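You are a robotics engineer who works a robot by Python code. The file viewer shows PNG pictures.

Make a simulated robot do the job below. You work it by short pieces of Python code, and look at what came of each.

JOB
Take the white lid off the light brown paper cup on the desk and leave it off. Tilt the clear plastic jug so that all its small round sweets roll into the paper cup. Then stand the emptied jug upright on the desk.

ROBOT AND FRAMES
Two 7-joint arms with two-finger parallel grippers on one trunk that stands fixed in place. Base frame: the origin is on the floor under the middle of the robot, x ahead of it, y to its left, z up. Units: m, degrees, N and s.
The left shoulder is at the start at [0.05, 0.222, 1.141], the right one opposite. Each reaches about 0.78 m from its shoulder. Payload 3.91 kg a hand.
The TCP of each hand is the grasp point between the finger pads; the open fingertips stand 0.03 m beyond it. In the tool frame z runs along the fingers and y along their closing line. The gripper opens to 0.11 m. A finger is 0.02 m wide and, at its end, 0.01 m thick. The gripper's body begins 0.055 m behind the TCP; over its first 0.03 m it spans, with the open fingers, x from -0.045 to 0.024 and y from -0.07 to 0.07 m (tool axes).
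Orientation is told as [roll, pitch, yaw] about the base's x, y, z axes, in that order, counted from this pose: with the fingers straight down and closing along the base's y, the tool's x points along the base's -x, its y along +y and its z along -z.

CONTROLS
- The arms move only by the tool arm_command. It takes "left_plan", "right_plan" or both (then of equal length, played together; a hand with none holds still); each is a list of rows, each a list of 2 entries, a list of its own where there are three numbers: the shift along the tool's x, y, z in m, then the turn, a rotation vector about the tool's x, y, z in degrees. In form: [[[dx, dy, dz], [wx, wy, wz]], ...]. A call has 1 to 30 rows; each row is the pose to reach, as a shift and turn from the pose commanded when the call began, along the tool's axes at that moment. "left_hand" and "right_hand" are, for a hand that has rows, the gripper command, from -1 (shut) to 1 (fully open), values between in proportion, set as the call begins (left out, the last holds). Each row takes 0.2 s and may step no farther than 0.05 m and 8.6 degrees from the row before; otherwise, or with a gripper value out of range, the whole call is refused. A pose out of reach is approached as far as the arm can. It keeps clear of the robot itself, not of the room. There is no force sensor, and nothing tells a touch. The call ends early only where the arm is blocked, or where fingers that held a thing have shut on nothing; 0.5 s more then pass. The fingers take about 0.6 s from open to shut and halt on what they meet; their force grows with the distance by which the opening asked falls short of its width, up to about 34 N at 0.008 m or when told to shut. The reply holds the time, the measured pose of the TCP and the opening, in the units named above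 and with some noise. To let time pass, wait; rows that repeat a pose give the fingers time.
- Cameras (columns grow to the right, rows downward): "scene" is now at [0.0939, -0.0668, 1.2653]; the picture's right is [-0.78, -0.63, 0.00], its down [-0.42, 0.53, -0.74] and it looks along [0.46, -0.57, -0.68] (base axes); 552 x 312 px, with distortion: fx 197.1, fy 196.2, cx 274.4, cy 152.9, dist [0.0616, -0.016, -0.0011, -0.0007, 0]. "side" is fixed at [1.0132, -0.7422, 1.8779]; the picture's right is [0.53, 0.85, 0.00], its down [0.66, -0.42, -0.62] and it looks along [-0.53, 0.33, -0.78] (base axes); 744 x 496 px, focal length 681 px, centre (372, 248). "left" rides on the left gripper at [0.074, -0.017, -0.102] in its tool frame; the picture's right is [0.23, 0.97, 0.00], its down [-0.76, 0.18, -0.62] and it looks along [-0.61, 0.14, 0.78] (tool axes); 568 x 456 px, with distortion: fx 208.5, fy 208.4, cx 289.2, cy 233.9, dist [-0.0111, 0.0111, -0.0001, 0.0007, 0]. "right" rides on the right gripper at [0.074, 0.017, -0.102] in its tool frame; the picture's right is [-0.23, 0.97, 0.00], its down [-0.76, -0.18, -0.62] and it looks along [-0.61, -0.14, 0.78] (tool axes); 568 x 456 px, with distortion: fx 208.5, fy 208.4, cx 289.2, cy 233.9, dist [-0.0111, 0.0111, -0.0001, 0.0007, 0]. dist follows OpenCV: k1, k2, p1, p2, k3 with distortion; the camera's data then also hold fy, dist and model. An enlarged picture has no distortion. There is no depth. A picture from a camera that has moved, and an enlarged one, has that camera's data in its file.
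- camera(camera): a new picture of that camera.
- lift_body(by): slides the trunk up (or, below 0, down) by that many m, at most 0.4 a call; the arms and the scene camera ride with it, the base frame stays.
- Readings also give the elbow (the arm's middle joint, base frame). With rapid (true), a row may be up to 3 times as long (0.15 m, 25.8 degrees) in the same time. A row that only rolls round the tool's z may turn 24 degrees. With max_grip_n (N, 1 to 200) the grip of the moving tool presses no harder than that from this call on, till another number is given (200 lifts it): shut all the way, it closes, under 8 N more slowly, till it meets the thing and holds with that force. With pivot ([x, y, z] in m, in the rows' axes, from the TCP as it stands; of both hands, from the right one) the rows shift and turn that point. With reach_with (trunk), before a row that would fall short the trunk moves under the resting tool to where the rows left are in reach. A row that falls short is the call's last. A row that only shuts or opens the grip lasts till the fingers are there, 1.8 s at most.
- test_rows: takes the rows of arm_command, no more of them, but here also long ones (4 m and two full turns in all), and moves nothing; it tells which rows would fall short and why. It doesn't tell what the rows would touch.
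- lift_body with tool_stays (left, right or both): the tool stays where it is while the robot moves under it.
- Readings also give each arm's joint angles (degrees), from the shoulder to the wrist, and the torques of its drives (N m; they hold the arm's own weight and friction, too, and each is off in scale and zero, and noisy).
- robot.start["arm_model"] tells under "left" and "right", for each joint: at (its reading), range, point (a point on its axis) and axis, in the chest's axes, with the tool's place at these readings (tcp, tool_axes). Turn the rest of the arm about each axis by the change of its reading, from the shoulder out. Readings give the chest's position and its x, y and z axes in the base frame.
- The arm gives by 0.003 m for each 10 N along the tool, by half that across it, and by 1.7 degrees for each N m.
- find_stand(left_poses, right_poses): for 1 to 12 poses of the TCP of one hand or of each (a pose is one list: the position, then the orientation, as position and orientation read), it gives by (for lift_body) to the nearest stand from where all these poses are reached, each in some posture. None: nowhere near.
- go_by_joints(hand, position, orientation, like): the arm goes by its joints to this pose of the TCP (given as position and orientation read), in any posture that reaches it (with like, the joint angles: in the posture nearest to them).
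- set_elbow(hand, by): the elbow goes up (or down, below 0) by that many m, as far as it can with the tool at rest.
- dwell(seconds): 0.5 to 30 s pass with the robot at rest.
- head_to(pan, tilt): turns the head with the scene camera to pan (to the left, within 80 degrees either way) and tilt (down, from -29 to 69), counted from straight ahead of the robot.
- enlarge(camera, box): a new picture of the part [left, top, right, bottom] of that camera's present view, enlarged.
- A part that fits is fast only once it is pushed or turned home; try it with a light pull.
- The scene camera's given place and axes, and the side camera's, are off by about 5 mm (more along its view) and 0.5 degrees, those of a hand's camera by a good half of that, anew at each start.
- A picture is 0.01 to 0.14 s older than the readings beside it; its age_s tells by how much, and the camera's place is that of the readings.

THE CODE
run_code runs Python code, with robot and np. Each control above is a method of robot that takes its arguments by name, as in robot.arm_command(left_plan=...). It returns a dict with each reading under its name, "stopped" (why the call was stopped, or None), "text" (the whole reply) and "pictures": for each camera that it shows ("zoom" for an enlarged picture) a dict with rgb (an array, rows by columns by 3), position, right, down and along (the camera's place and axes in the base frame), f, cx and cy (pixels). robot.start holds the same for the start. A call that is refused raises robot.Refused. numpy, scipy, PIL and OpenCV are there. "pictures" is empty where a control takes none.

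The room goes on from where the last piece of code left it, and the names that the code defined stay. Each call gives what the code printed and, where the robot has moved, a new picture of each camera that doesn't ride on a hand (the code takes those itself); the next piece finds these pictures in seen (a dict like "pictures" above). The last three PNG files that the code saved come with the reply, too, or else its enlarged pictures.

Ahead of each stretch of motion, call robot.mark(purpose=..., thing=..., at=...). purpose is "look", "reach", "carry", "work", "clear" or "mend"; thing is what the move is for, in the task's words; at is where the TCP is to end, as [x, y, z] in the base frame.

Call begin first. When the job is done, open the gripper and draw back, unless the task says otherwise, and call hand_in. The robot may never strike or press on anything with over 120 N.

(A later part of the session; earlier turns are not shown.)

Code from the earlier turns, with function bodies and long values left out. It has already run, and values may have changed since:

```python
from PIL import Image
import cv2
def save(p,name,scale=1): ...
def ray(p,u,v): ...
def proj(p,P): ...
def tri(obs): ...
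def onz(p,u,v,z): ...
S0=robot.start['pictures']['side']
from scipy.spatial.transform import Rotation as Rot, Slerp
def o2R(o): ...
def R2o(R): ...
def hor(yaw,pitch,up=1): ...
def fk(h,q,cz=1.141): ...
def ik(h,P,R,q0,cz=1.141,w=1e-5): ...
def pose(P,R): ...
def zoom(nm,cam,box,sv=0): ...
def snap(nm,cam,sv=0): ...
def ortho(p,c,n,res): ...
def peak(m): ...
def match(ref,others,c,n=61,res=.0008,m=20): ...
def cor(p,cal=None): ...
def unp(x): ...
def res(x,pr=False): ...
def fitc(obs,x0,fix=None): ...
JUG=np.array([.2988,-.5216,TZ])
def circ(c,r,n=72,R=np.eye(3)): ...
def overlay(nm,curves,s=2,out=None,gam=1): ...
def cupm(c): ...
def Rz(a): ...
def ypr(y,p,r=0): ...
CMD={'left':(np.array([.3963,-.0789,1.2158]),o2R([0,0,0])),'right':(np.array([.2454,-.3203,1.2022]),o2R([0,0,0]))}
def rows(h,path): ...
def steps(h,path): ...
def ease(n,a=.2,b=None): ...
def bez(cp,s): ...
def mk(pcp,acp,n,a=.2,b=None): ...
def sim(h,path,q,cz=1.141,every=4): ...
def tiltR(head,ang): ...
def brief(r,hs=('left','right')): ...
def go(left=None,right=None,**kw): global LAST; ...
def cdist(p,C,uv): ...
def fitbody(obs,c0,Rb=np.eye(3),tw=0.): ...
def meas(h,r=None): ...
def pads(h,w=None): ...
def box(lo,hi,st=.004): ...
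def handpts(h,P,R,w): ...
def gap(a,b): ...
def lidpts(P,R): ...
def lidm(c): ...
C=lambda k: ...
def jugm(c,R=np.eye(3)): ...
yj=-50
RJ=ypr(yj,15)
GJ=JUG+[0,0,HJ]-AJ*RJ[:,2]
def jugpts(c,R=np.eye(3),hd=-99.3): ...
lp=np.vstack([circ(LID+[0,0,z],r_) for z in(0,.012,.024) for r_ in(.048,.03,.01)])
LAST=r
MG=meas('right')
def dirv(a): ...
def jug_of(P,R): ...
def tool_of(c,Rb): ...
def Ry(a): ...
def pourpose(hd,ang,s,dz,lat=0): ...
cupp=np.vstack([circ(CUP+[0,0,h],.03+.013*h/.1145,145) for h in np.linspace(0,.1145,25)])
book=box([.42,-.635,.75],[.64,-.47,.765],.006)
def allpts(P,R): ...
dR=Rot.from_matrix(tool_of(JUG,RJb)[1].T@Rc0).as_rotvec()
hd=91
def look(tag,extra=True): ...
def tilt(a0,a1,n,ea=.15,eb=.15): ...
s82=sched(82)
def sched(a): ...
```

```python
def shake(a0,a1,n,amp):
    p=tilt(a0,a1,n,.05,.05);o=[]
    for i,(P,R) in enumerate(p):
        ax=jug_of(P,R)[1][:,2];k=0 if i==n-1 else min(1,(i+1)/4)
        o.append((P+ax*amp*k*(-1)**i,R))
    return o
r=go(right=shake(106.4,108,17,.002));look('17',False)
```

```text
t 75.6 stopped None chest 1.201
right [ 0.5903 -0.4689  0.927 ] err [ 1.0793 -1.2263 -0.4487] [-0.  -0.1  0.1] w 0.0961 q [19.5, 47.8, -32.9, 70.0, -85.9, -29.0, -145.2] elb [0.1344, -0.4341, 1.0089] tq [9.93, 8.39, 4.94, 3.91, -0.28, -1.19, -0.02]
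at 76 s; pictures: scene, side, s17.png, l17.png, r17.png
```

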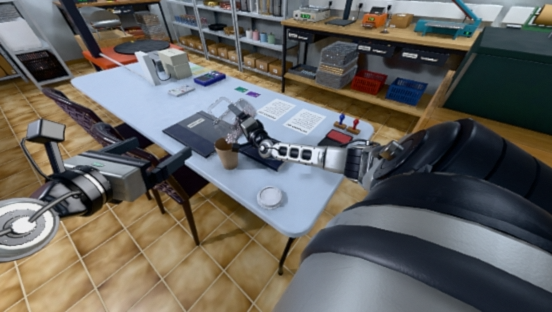

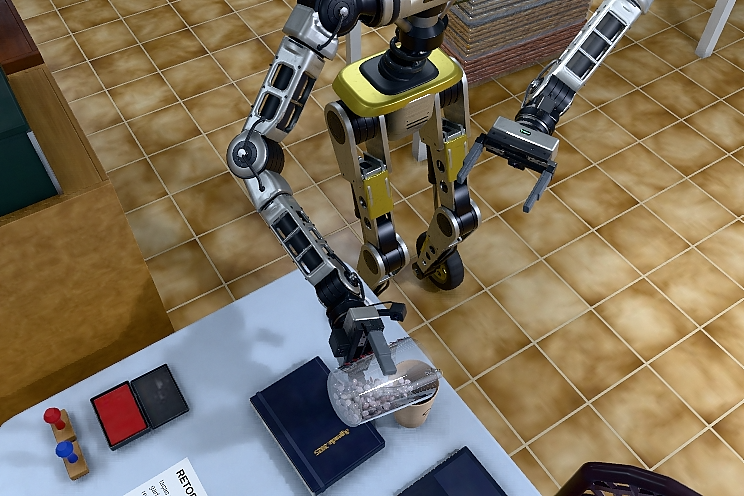

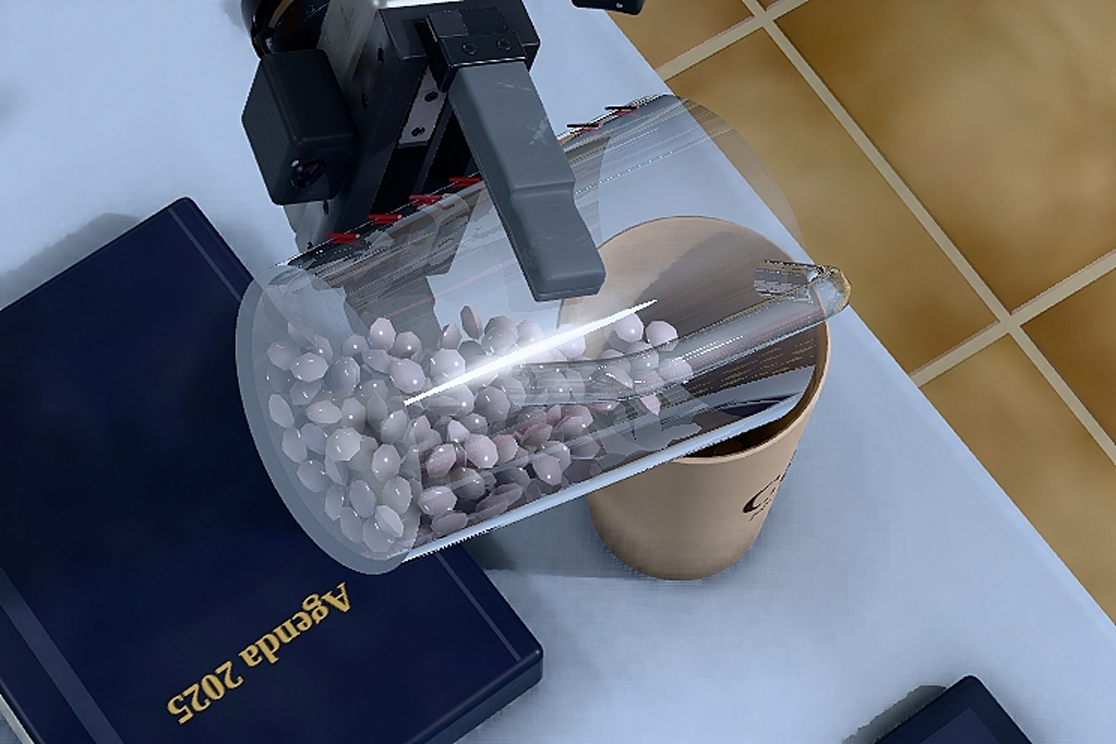

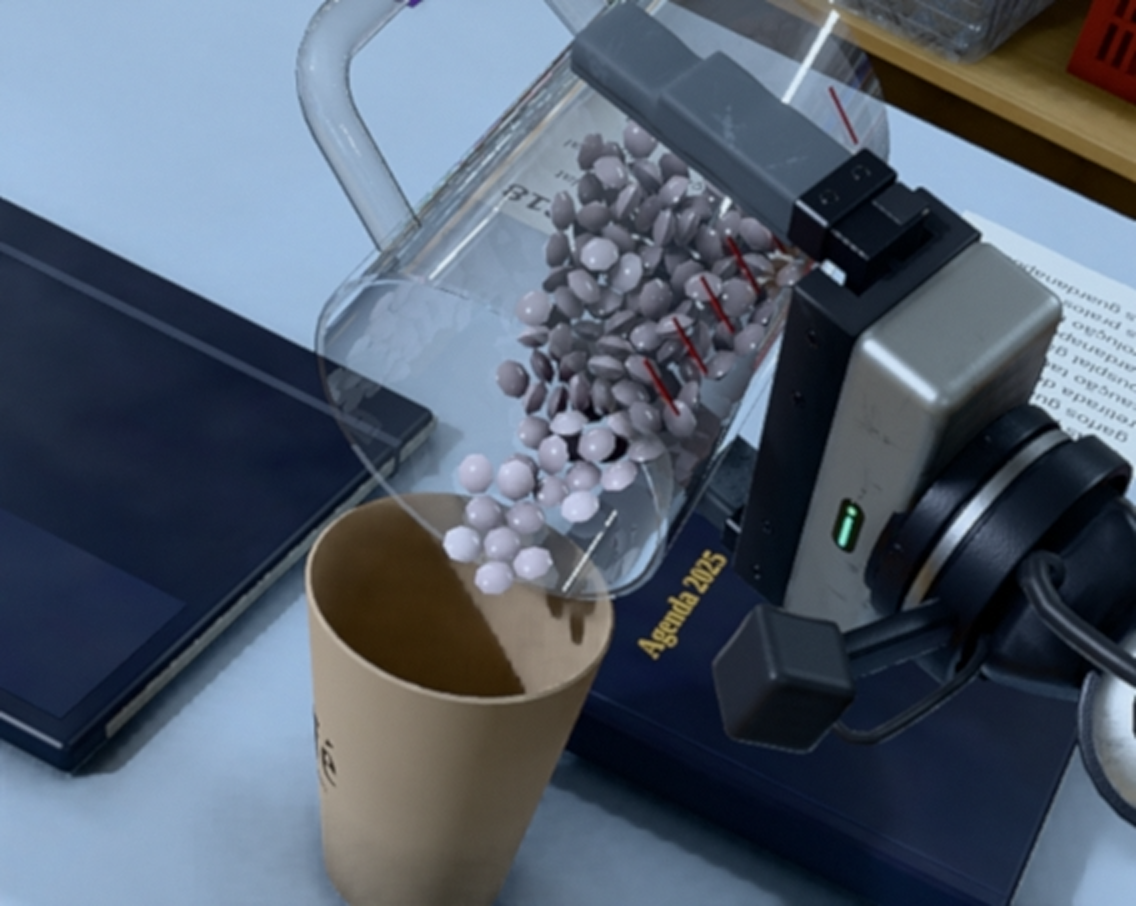

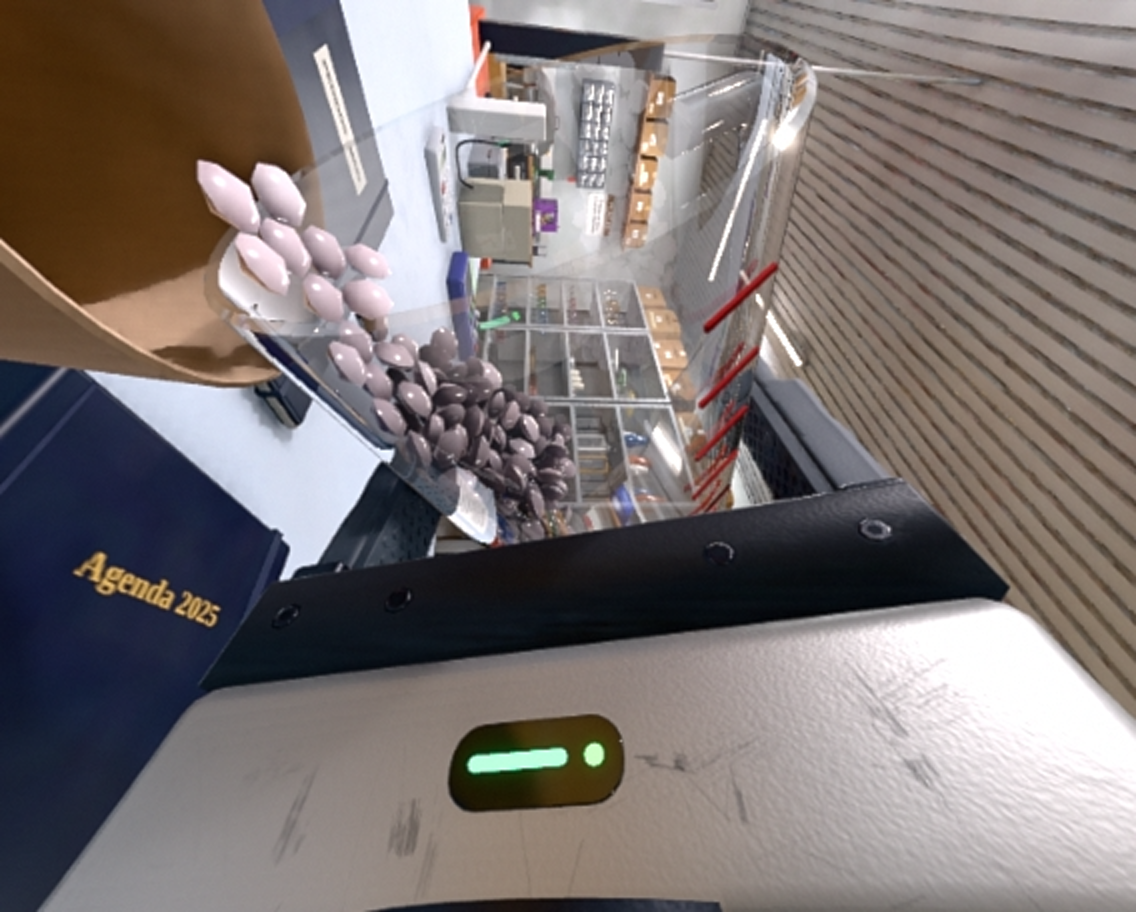

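```python
s108=sched(108);sched_up=sched
def sched(a):
    if a<=108: return sched_up(a)
    return np.interp(a,[108,109.5,120,135],[s108[0],-.017,-.018,-.018]),np.interp(a,[108,109.5,120,135],[s108[1],-.0015,-.004,-.004]),np.interp(a,[108,109.5],[.001,.0015])
print([round(float(gap(cupp,allpts(*pourpose(hd,a,*sched(a))))),4) for a in(108,109.5,112,116,120,125,130,135)])
r=go(right=tilt(108,111.5,30,.05,.05));look('18',False)
```

```text
[0.0118, 0.008, 0.0084, 0.0091, 0.0089, 0.0087, 0.0084, 0.0079]
t 81.7 stopped None chest 1.201
right [ 0.5894 -0.4684  0.9265] err [ 0.684  -0.9872 -0.6576] [-0. -0.  0.] w 0.0961 q [19.6, 47.9, -33.5, 69.7, -87.8, -29.9, -146.6] elb [0.1358, -0.4327, 1.0141] tq [9.68, 8.31, 4.77, 3.72, -0.34, -1.12, 0.06]
at 82 s; pictures: scene, side, s18.png, l18.png, r18.png
```

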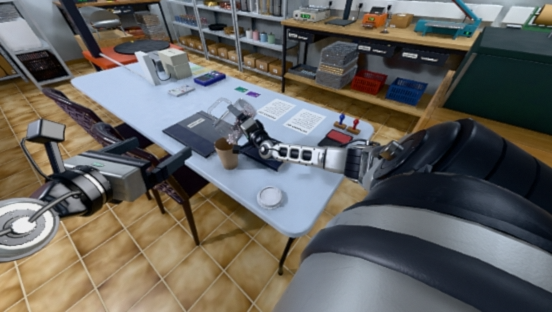

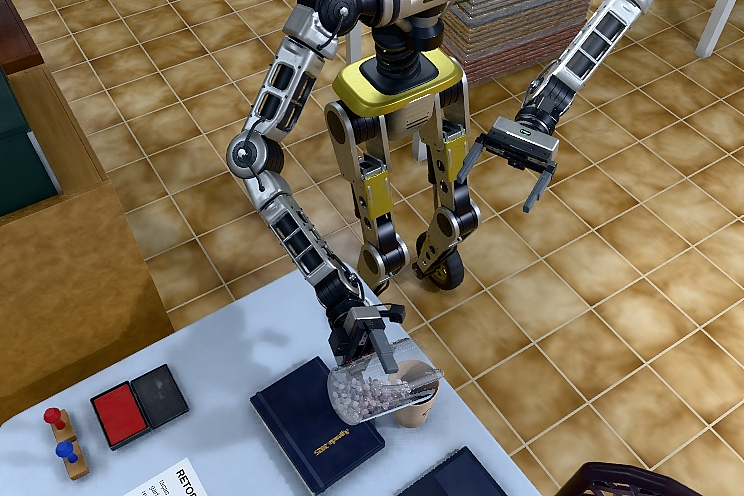

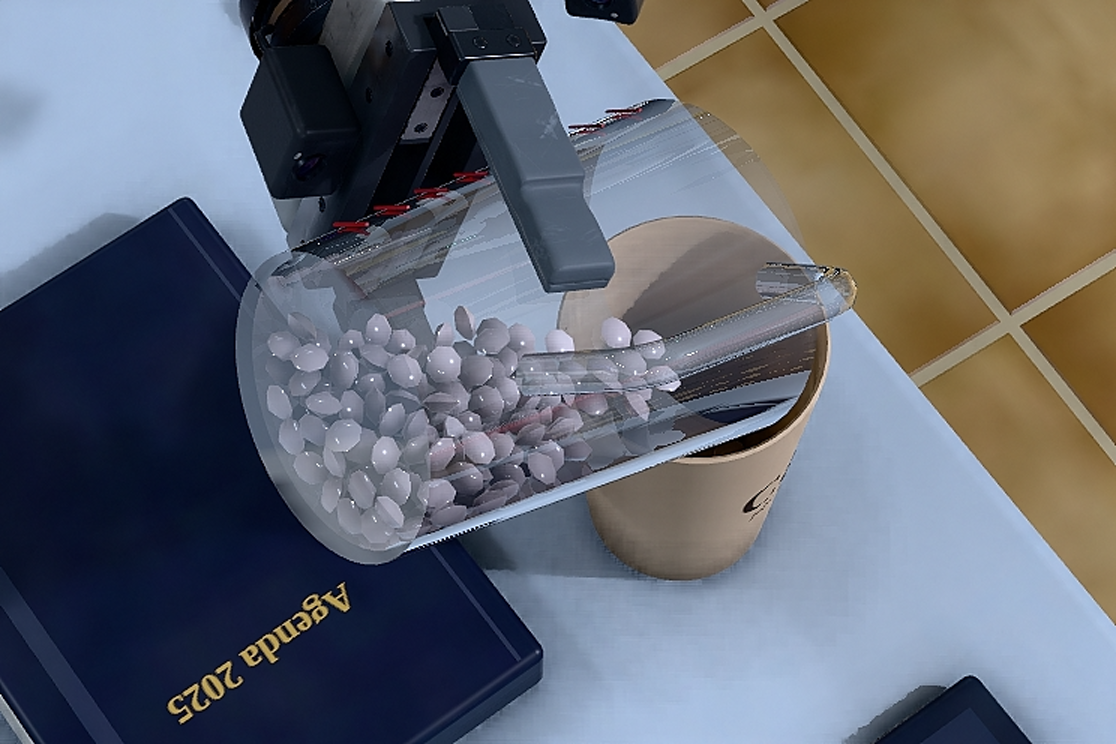

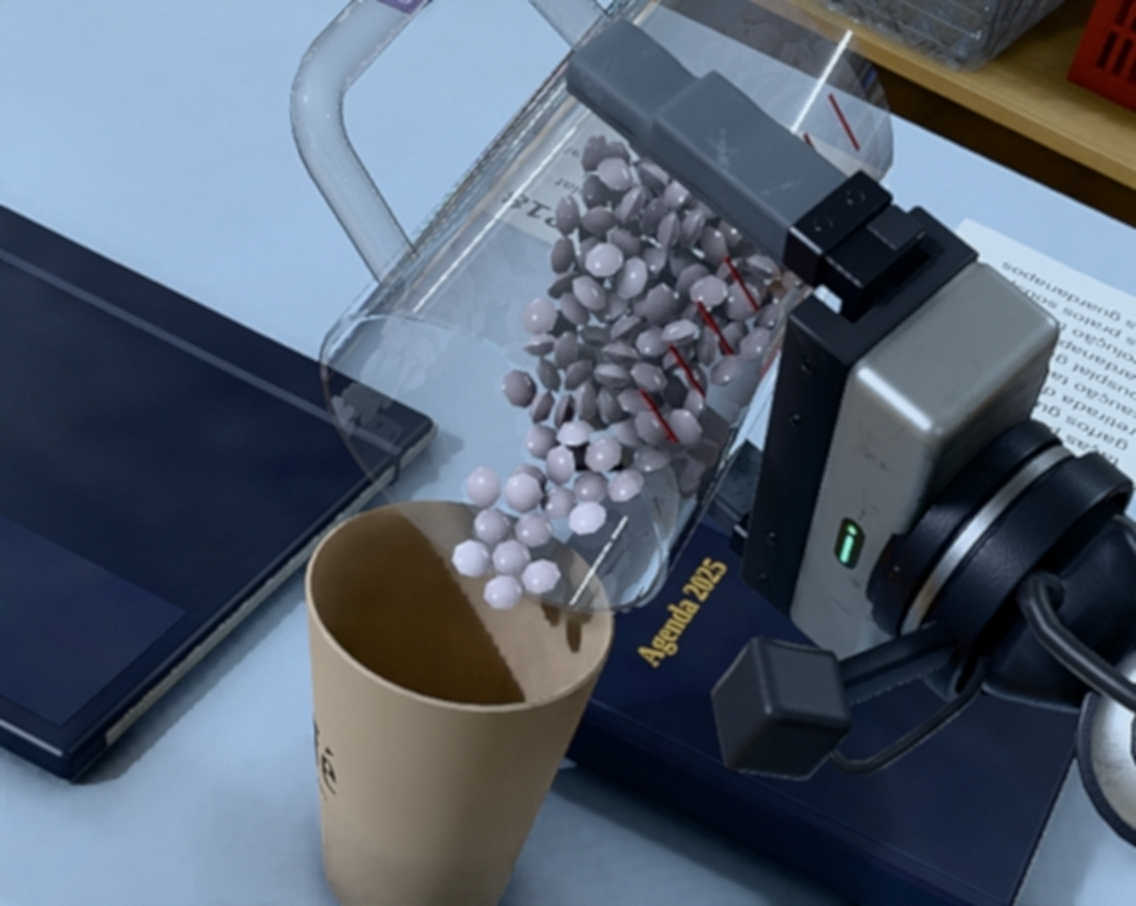

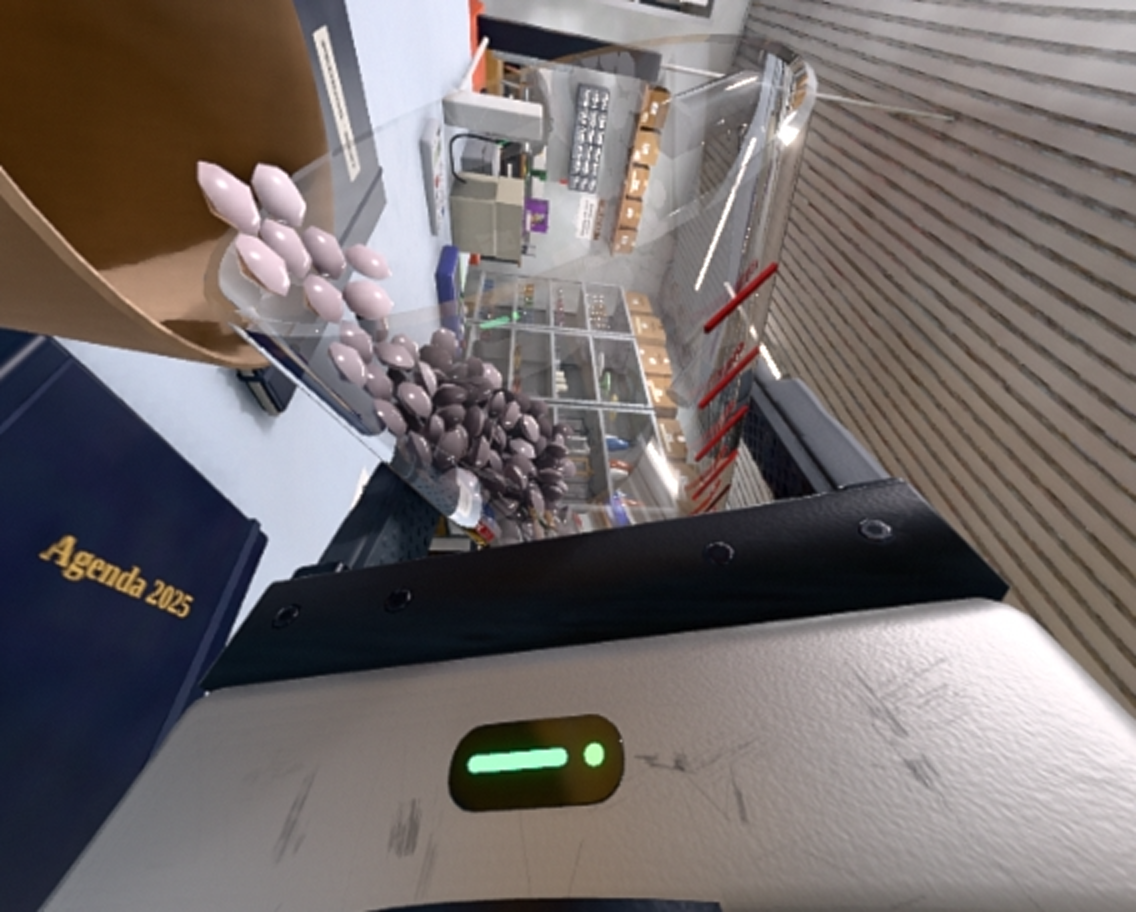

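```python
def shake(a0,a1,n,amp0,amp1):
    p=tilt(a0,a1,n,.05,.05);o=[]
    for i,(P,R) in enumerate(p):
        ax=jug_of(P,R)[1][:,2];k=0 if i==n-1 else (.5 if i in(0,n-2) else 1)*(amp0+(amp1-amp0)*i/(n-2))
        o.append((P+ax*k*(-1)**i,R))
    return o
r=go(right=shake(111.5,112,18,.004,.008));look('19',False)
```

```text
t 85.7 stopped None chest 1.201
right [ 0.5886 -0.4677  0.9268] err [-0.1055 -0.8927 -0.6855] [ 0.1 -0.2  0.1] w 0.0959 q [19.6, 47.8, -33.6, 69.6, -88.4, -30.2, -146.4] elb [0.1347, -0.4336, 1.0081] tq [8.87, 8.65, 4.29, 3.78, -0.3, -0.86, 0.1]
at 86 s; pictures: scene, side, s19.png, l19.png, r19.png
```

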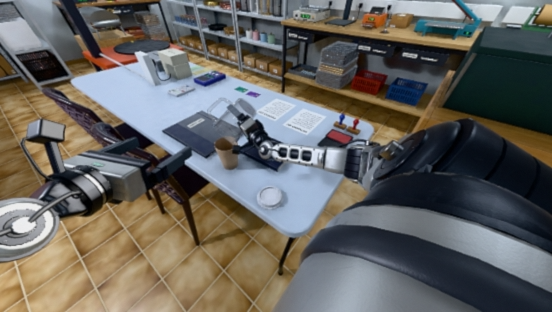

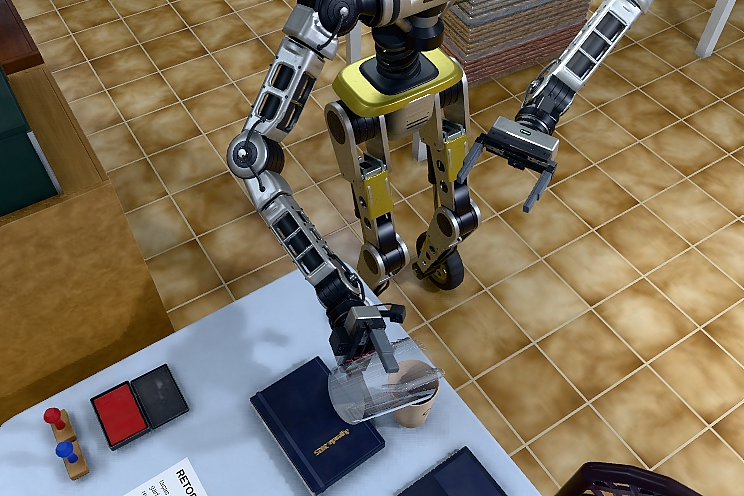

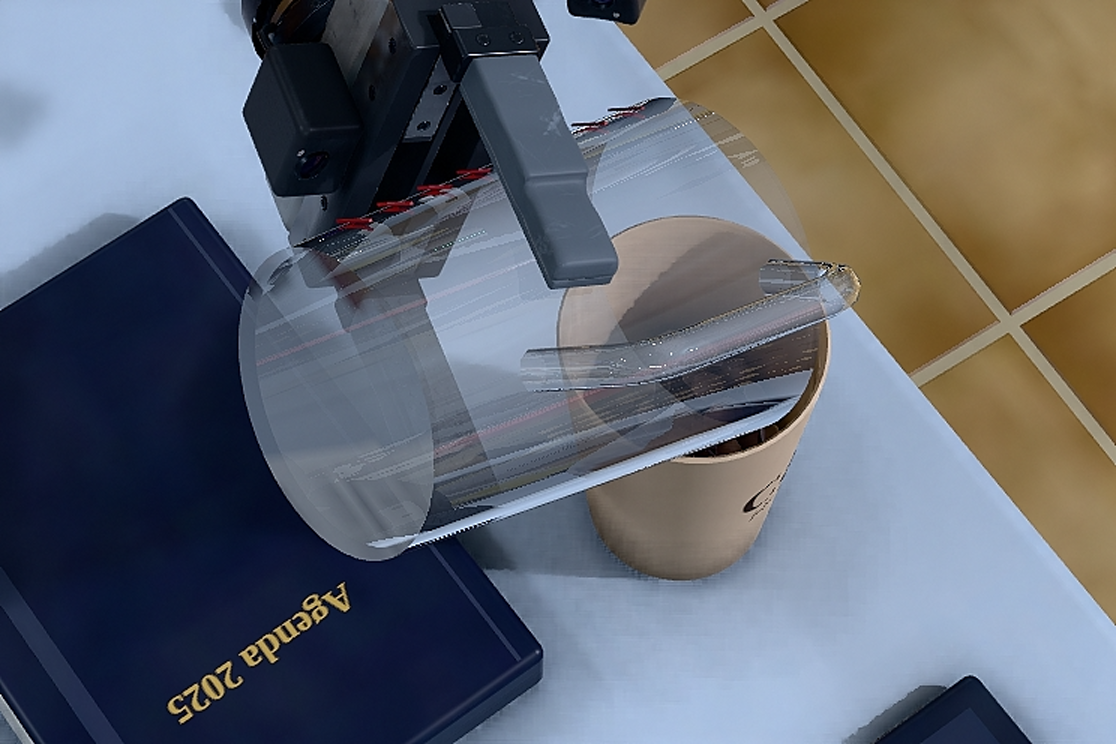

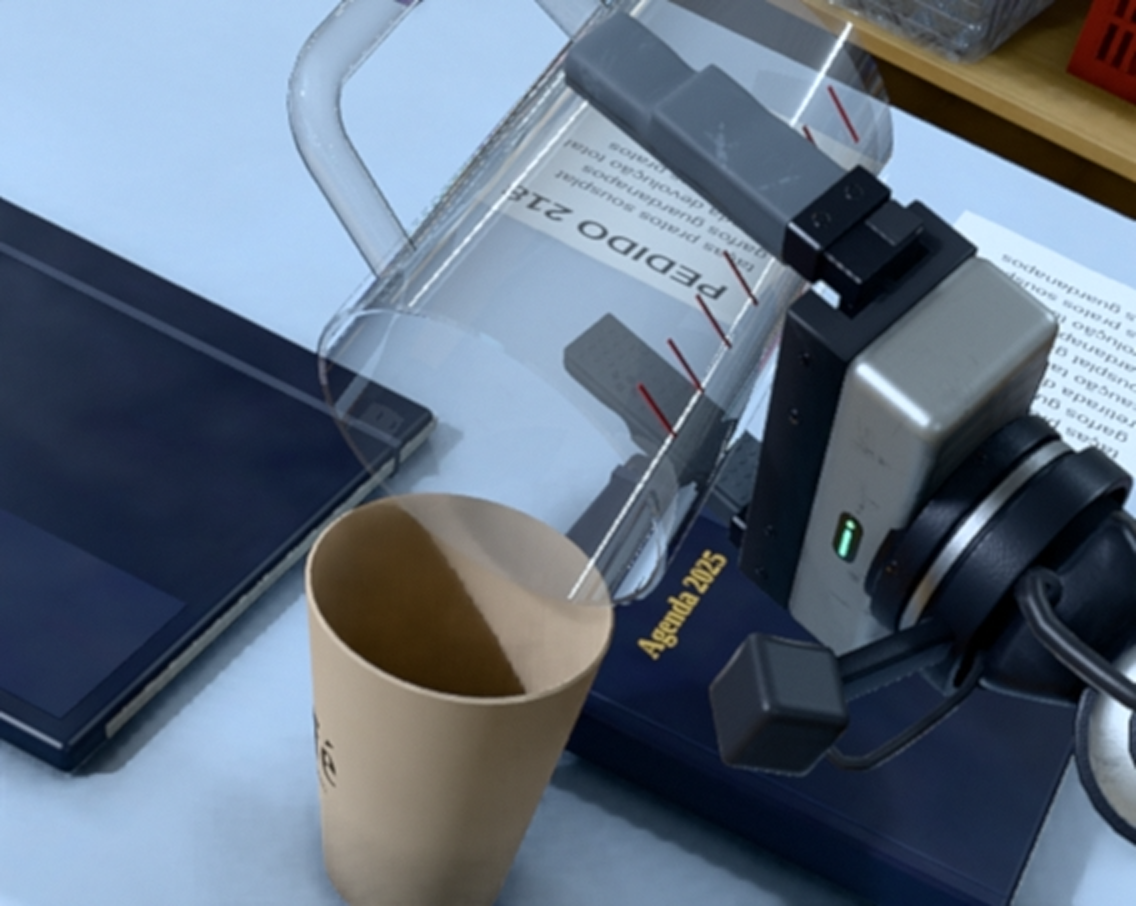

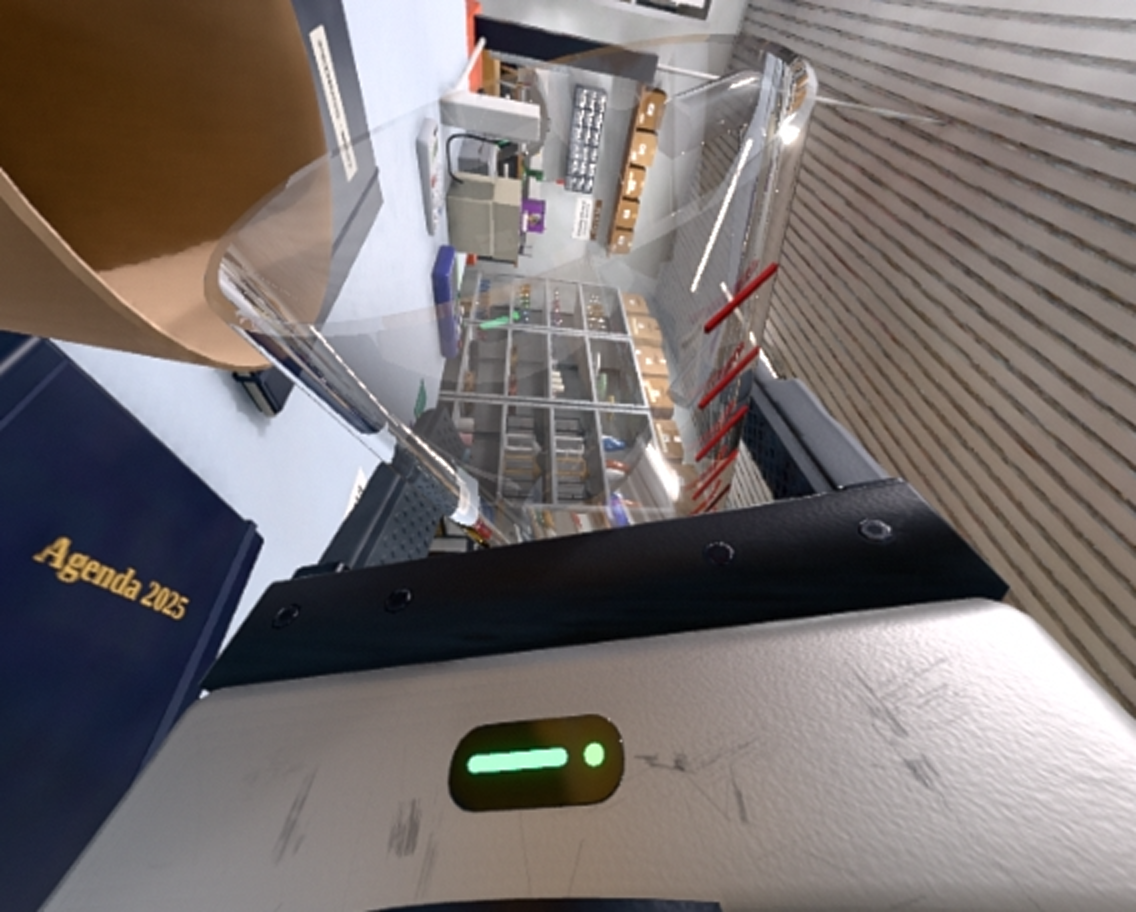

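```python
P0,Rc0=CMD['right']
GJ2=MG[0]*.5+GJ*.5+[0,0,-.0005]
pr=[]
for s in ease(28,.15,.35):
    k=min(1,s/.85);k=1-(1-k)**1.25
    Rb=Rz(hd+(yj+90-hd)*min(1,s/.95))@Ry(112*(1-k))
    R=tool_of(JUG,Rb)[1]@Rot.from_rotvec(dR*s*.5).as_matrix()
    pr.append((bez([P0,P0+[-.03,-.06,.035],GJ2+[.03,0,.09],GJ2+[0,0,.055],GJ2],s),R))
g=[round(float(gap(np.vstack([cupp,book,lp]),allpts(P,R))),3) for P,R in pr];print(g,steps('right',pr))
print([round(float(allpts(P,R)[:,2].min()),3) for P,R in pr])
sim('right',pr,np.array(LAST['right_joint angles']),1.201,every=4)
t=robot.test_rows(right_plan=rows('right',pr))['text'];print(t)
if 'every row' in t and min(g)>=.008 and min(g[4:])>.015 and steps('right',pr)[1]<8.55:
    robot.mark(purpose='carry',thing='clear plastic jug',at=GJ2.tolist())
    r=go(right=pr)
    zoom('s20','side',[196,220,376,360]);overlay('s20',jugm(JUG),1.5)
    zoom('s20c','side',[320,325,520,470]);overlay('s20c',[],1.5,gam=.7)
    snap('r20','right',2)
```

```text
[0.009, 0.012, 0.017, 0.024, 0.032, 0.041, 0.051, 0.063, 0.077, 0.078, 0.069, 0.061, 0.056, 0.054, 0.055, 0.058, 0.061, 0.064, 0.067, 0.065, 0.065, 0.06, 0.055, 0.051, 0.048, 0.046, 0.045, 0.045] (np.float64(0.023724928625311354), np.float64(7.979797049618654))
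[0.848, 0.852, 0.857, 0.864, 0.871, 0.87, 0.868, 0.862, 0.853, 0.843, 0.834, 0.825, 0.817, 0.809, 0.802, 0.796, 0.789, 0.783, 0.777, 0.771, 0.764, 0.758, 0.753, 0.748, 0.744, 0.742, 0.74, 0.74]
0 [  19.   48.  -33.   71.  -86.  -30. -148.] 0.0 [ 0.1331 -0.4364  1.0107]
4 [  10.   52.  -24.   83.  -59.  -33. -153.] 0.0001 [ 0.0998 -0.4523  1.0177]
8 [ -13.   56.   -9.  100.  -43.  -43. -138.] 0.0 [ 0.032  -0.4672  1.0317]
12 [ -33.   46.    7.  110.  -43.  -44. -118.] 0.0 [-0.0449 -0.4391  1.0195]
16 [-39.  31.  15. 111. -50. -38. -98.] 0.0001 [-0.0957 -0.3797  0.9937]
20 [-37.  20.  16. 107. -58. -36. -86.] 0.0 [-0.1008 -0.3291  0.9669]
24 [-34.  17.  15. 103. -63. -38. -83.] 0.0 [-0.0913 -0.3138  0.9547]
27 [-33.  17.  15. 102. -64. -37. -82.] 0.0 [-0.0898 -0.3125  0.9534]
every row is in reach
t 91.4 stopped None chest 1.2007
right [ 0.2938 -0.5134  0.8034] err [ 1.5753 -0.3897 -1.0029] [-0.1 -0.1  0. ] w 0.0959 q [-33.9, 19.8, 12.8, 101.9, -63.7, -40.2, -79.1] elb [-0.0892, -0.3255, 0.9604] tq [-0.05, 4.44, 2.2, 4.94, -0.5, -0.14, -0.02]
at 91 s; pictures: scene, side, s20.png, s20c.png, r20.png
```

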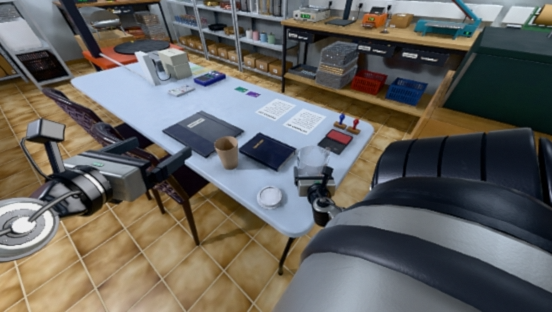

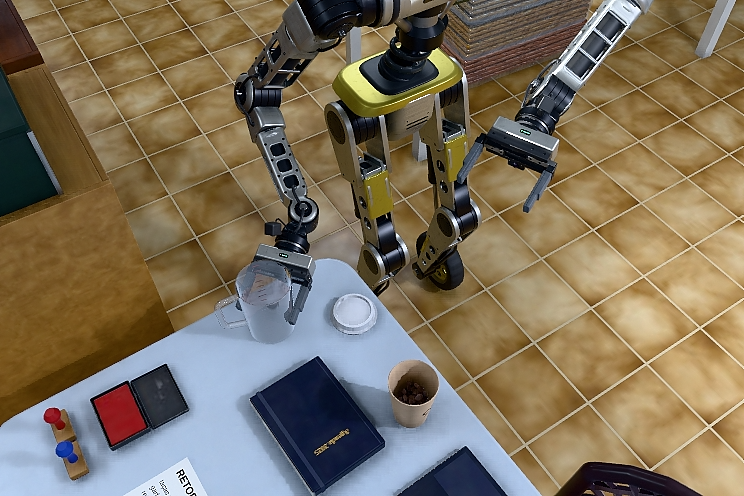

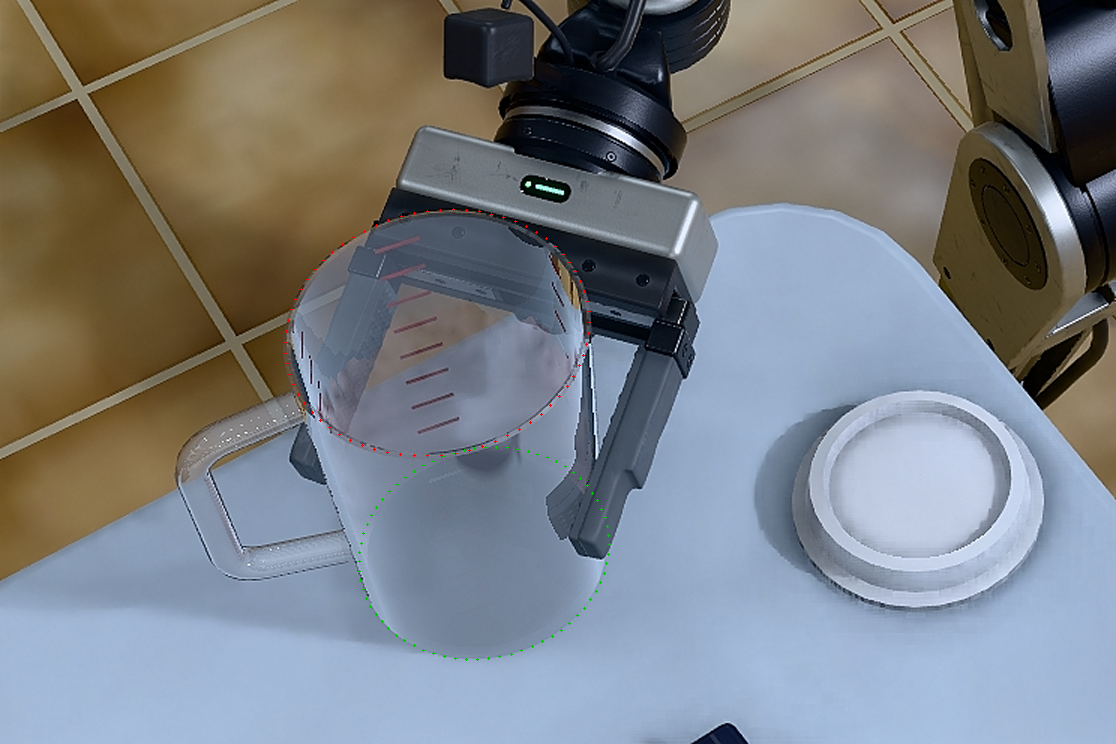

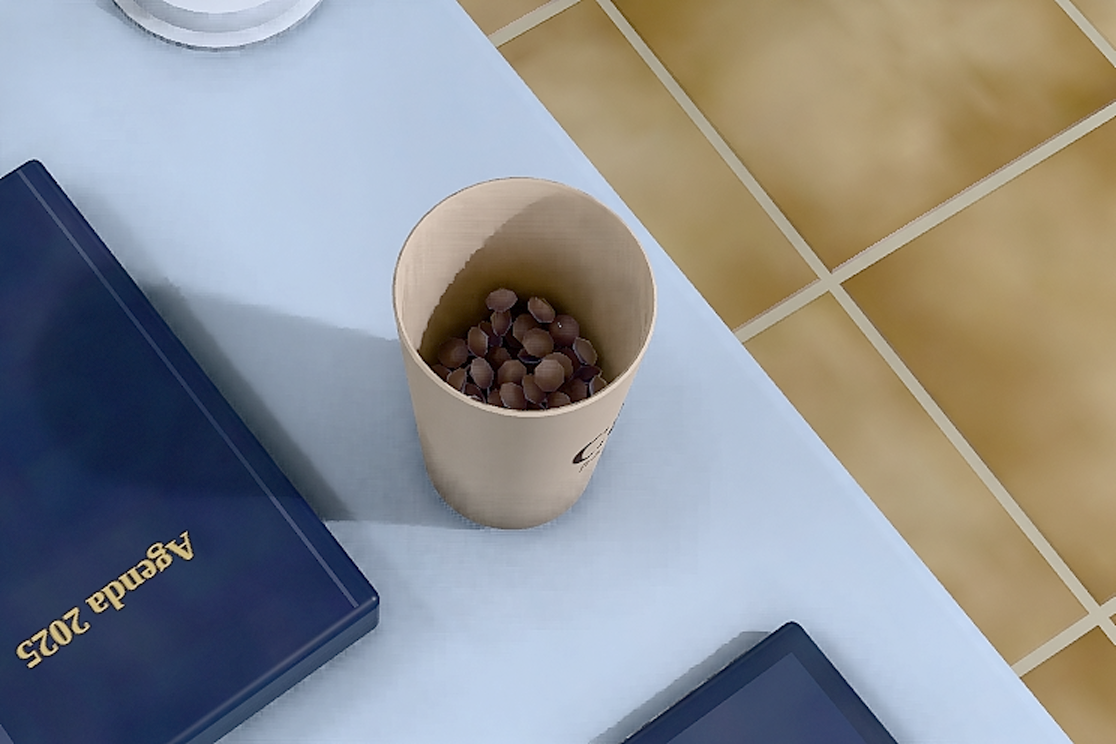

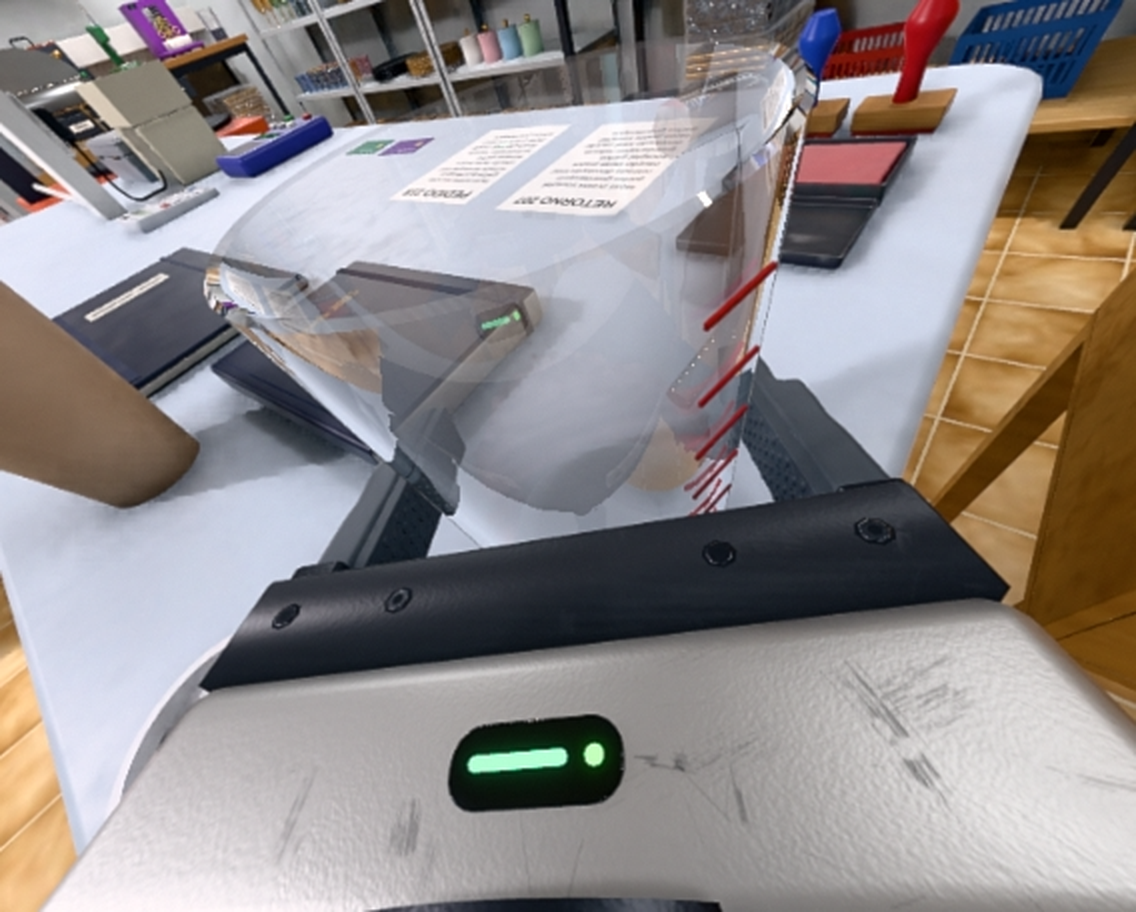

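```python
END=GJ2-.125*RJ[:,2]+[0,0,.045]
pr=mk([GJ2,GJ2-.11*RJ[:,2],END],[[yj,15,0]]*2,9,.35,.3)
g=[round(float(gap(np.vstack([jugpts(JUG),lp]),handpts('right',P,R,.11))),3) for P,R in pr];print(g)
sim('right',pr,np.array(LAST['right_joint angles']),1.201,every=4)
t=robot.test_rows(right_plan=rows('right',pr))['text'];print(t)
if 'every row' in t:
    robot.mark(purpose='clear',thing='clear plastic jug',at=END.tolist())
    r=go(right=[CMD['right']],right_hand=1)
    r=go(right=pr)
    snap('r21','right',2)
    zoom('l21','left',[120,90,440,330],2)
    p=snap('s21','side')
    d=np.abs(cv2.GaussianBlur(p['rgb'].astype(np.float32),(0,0),1)-cv2.GaussianBlur(S0['rgb'].astype(np.float32),(0,0),1)).max(2)
    Image.fromarray(np.clip(d*4,0,255).astype(np.uint8)).resize((1116,744)).save('diff.png')
```

```text
[0.007, 0.007, 0.011, 0.025, 0.039, 0.051, 0.059, 0.062, 0.063]
0 [-35.  19.  13. 103. -63. -41. -80.] 0.0 [-0.0943 -0.325   0.961 ]
4 [-48.  12.  10. 120. -69. -46. -81.] 0.0 [-0.1539 -0.2871  0.9931]
8 [-55.  10.   9. 131. -69. -48. -85.] 0.0 [-0.1789 -0.2755  1.0172]
every row is in reach
t 92.0 stopped None chest 1.2007
right [ 0.2934 -0.5141  0.8028] err [ 1.1753 -1.0897 -1.6029] [ 0.  -0.1  0. ] w 0.11 q [-33.8, 19.7, 12.7, 101.7, -63.9, -40.1, -78.9] elb [-0.0892, -0.3255, 0.9604] tq [0.23, 4.25, 2.26, 4.88, -0.59, -0.18, 0.0]
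t 94.3 stopped None chest 1.2007
right [ 0.2138 -0.4214  0.8812] err [-0.814  -0.8824 -0.5553] [-0.1 -0.2 -0. ] w 0.11 q [-54.9, 9.3, 8.8, 130.2, -69.5, -47.7, -84.4] elb [-0.1762, -0.2749, 1.015] tq [-3.04, 1.98, 1.23, 5.52, -0.54, -0.03, -0.02]
at 94 s; pictures: scene, side, r21.png, l21.png, diff.png
```

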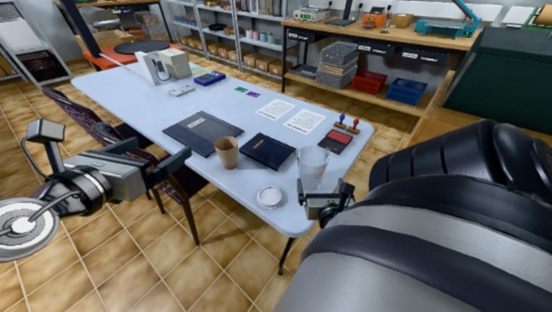

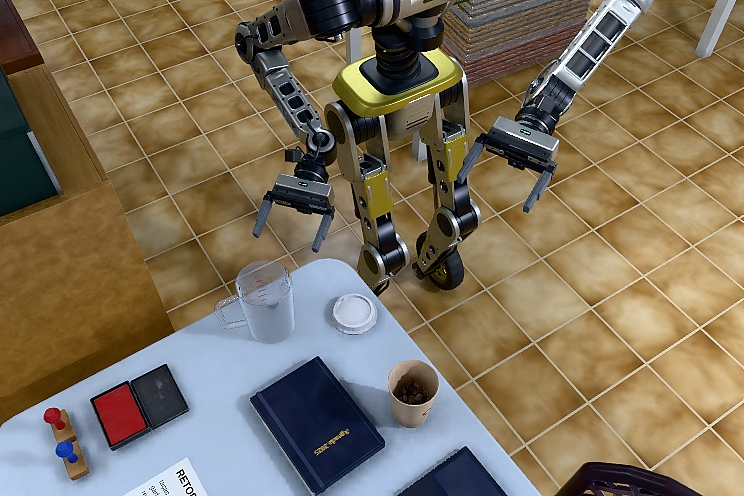

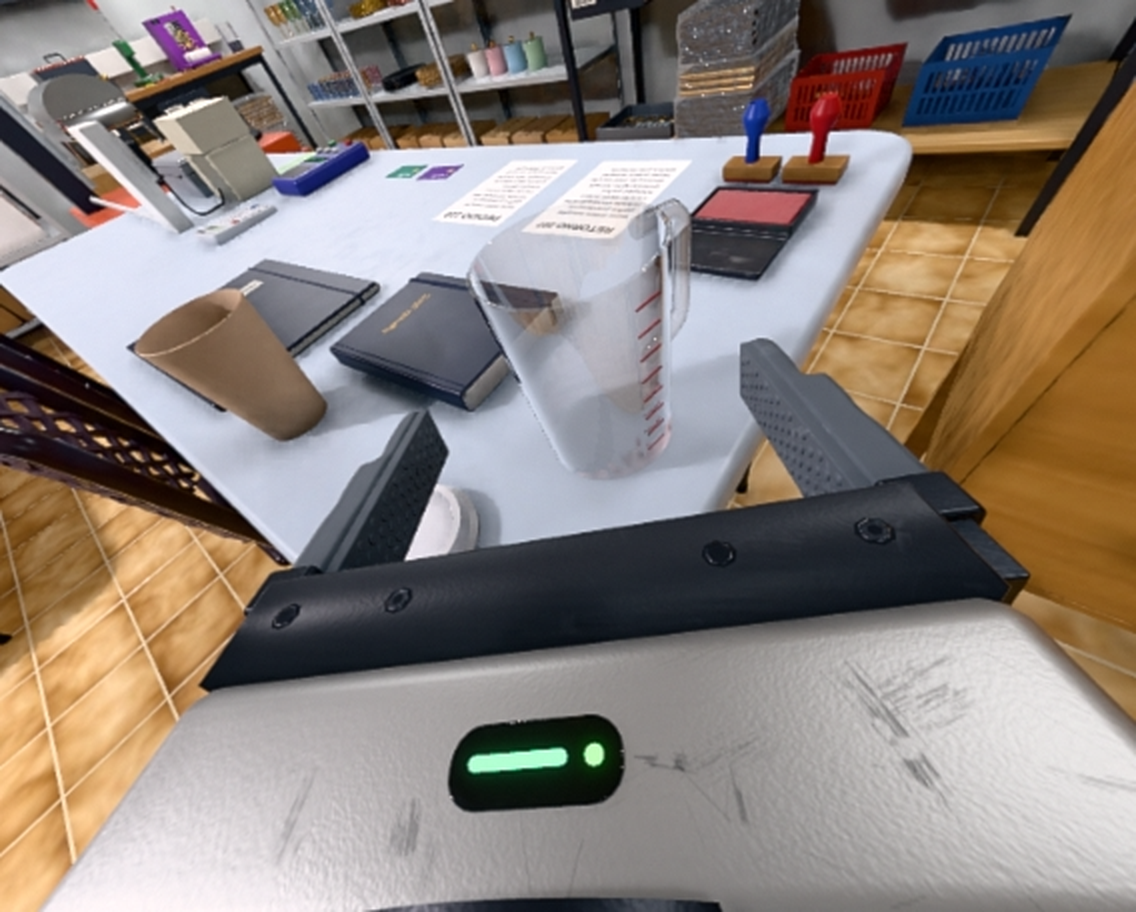

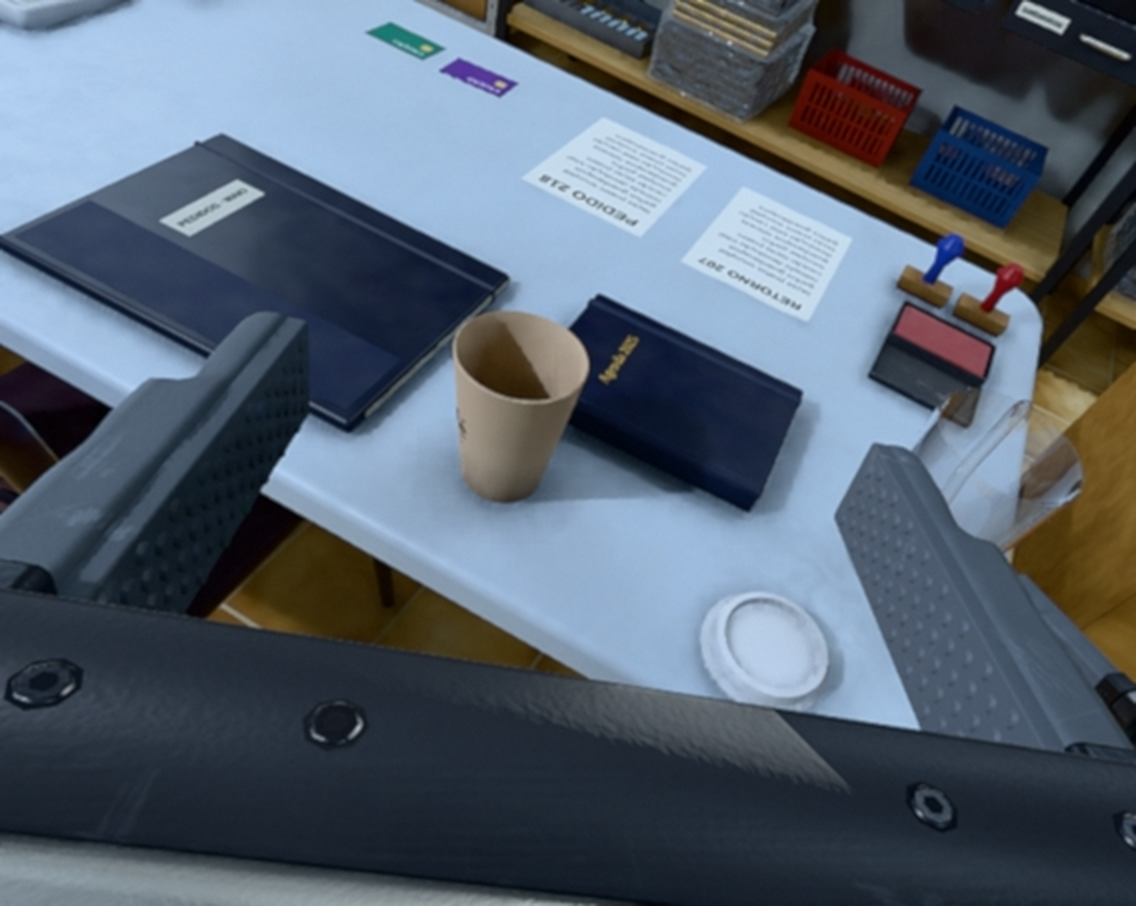

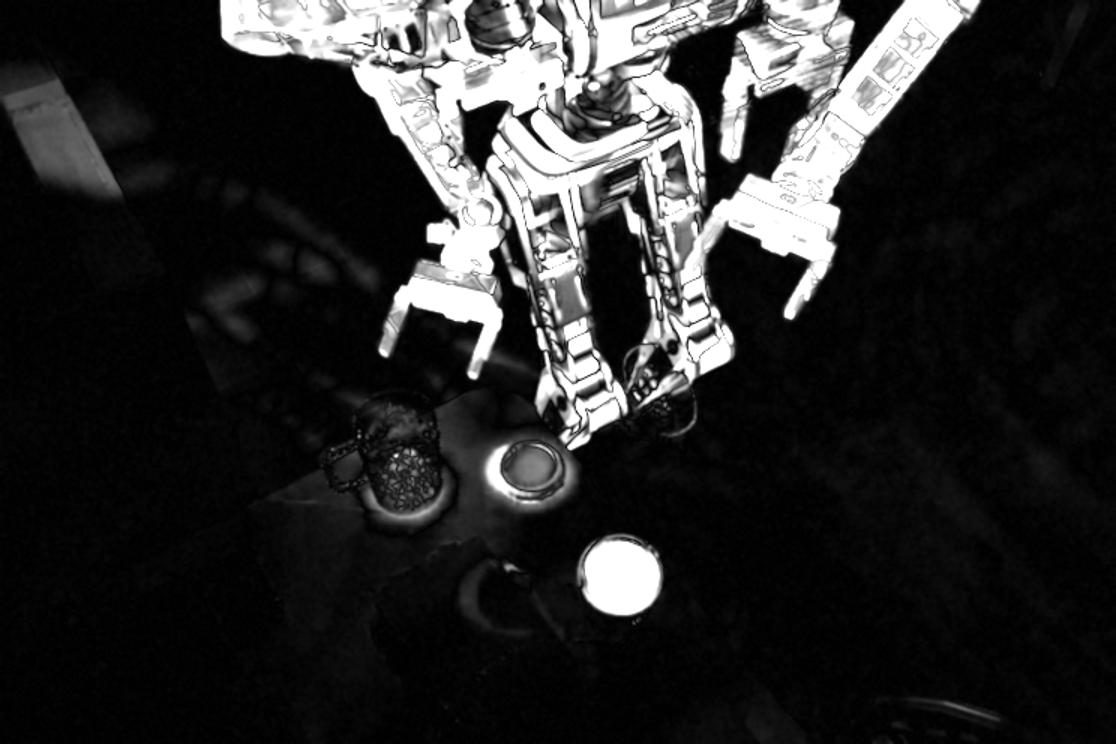

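```python
zoom('f1','side',[196,240,450,440],1.5);zoom('f2','right',[220,90,360,250],2);zoom('f3','scene',[100,100,360,312],2);
```

```text
at 94 s; pictures: f1.png, f2.png, f3.png
```

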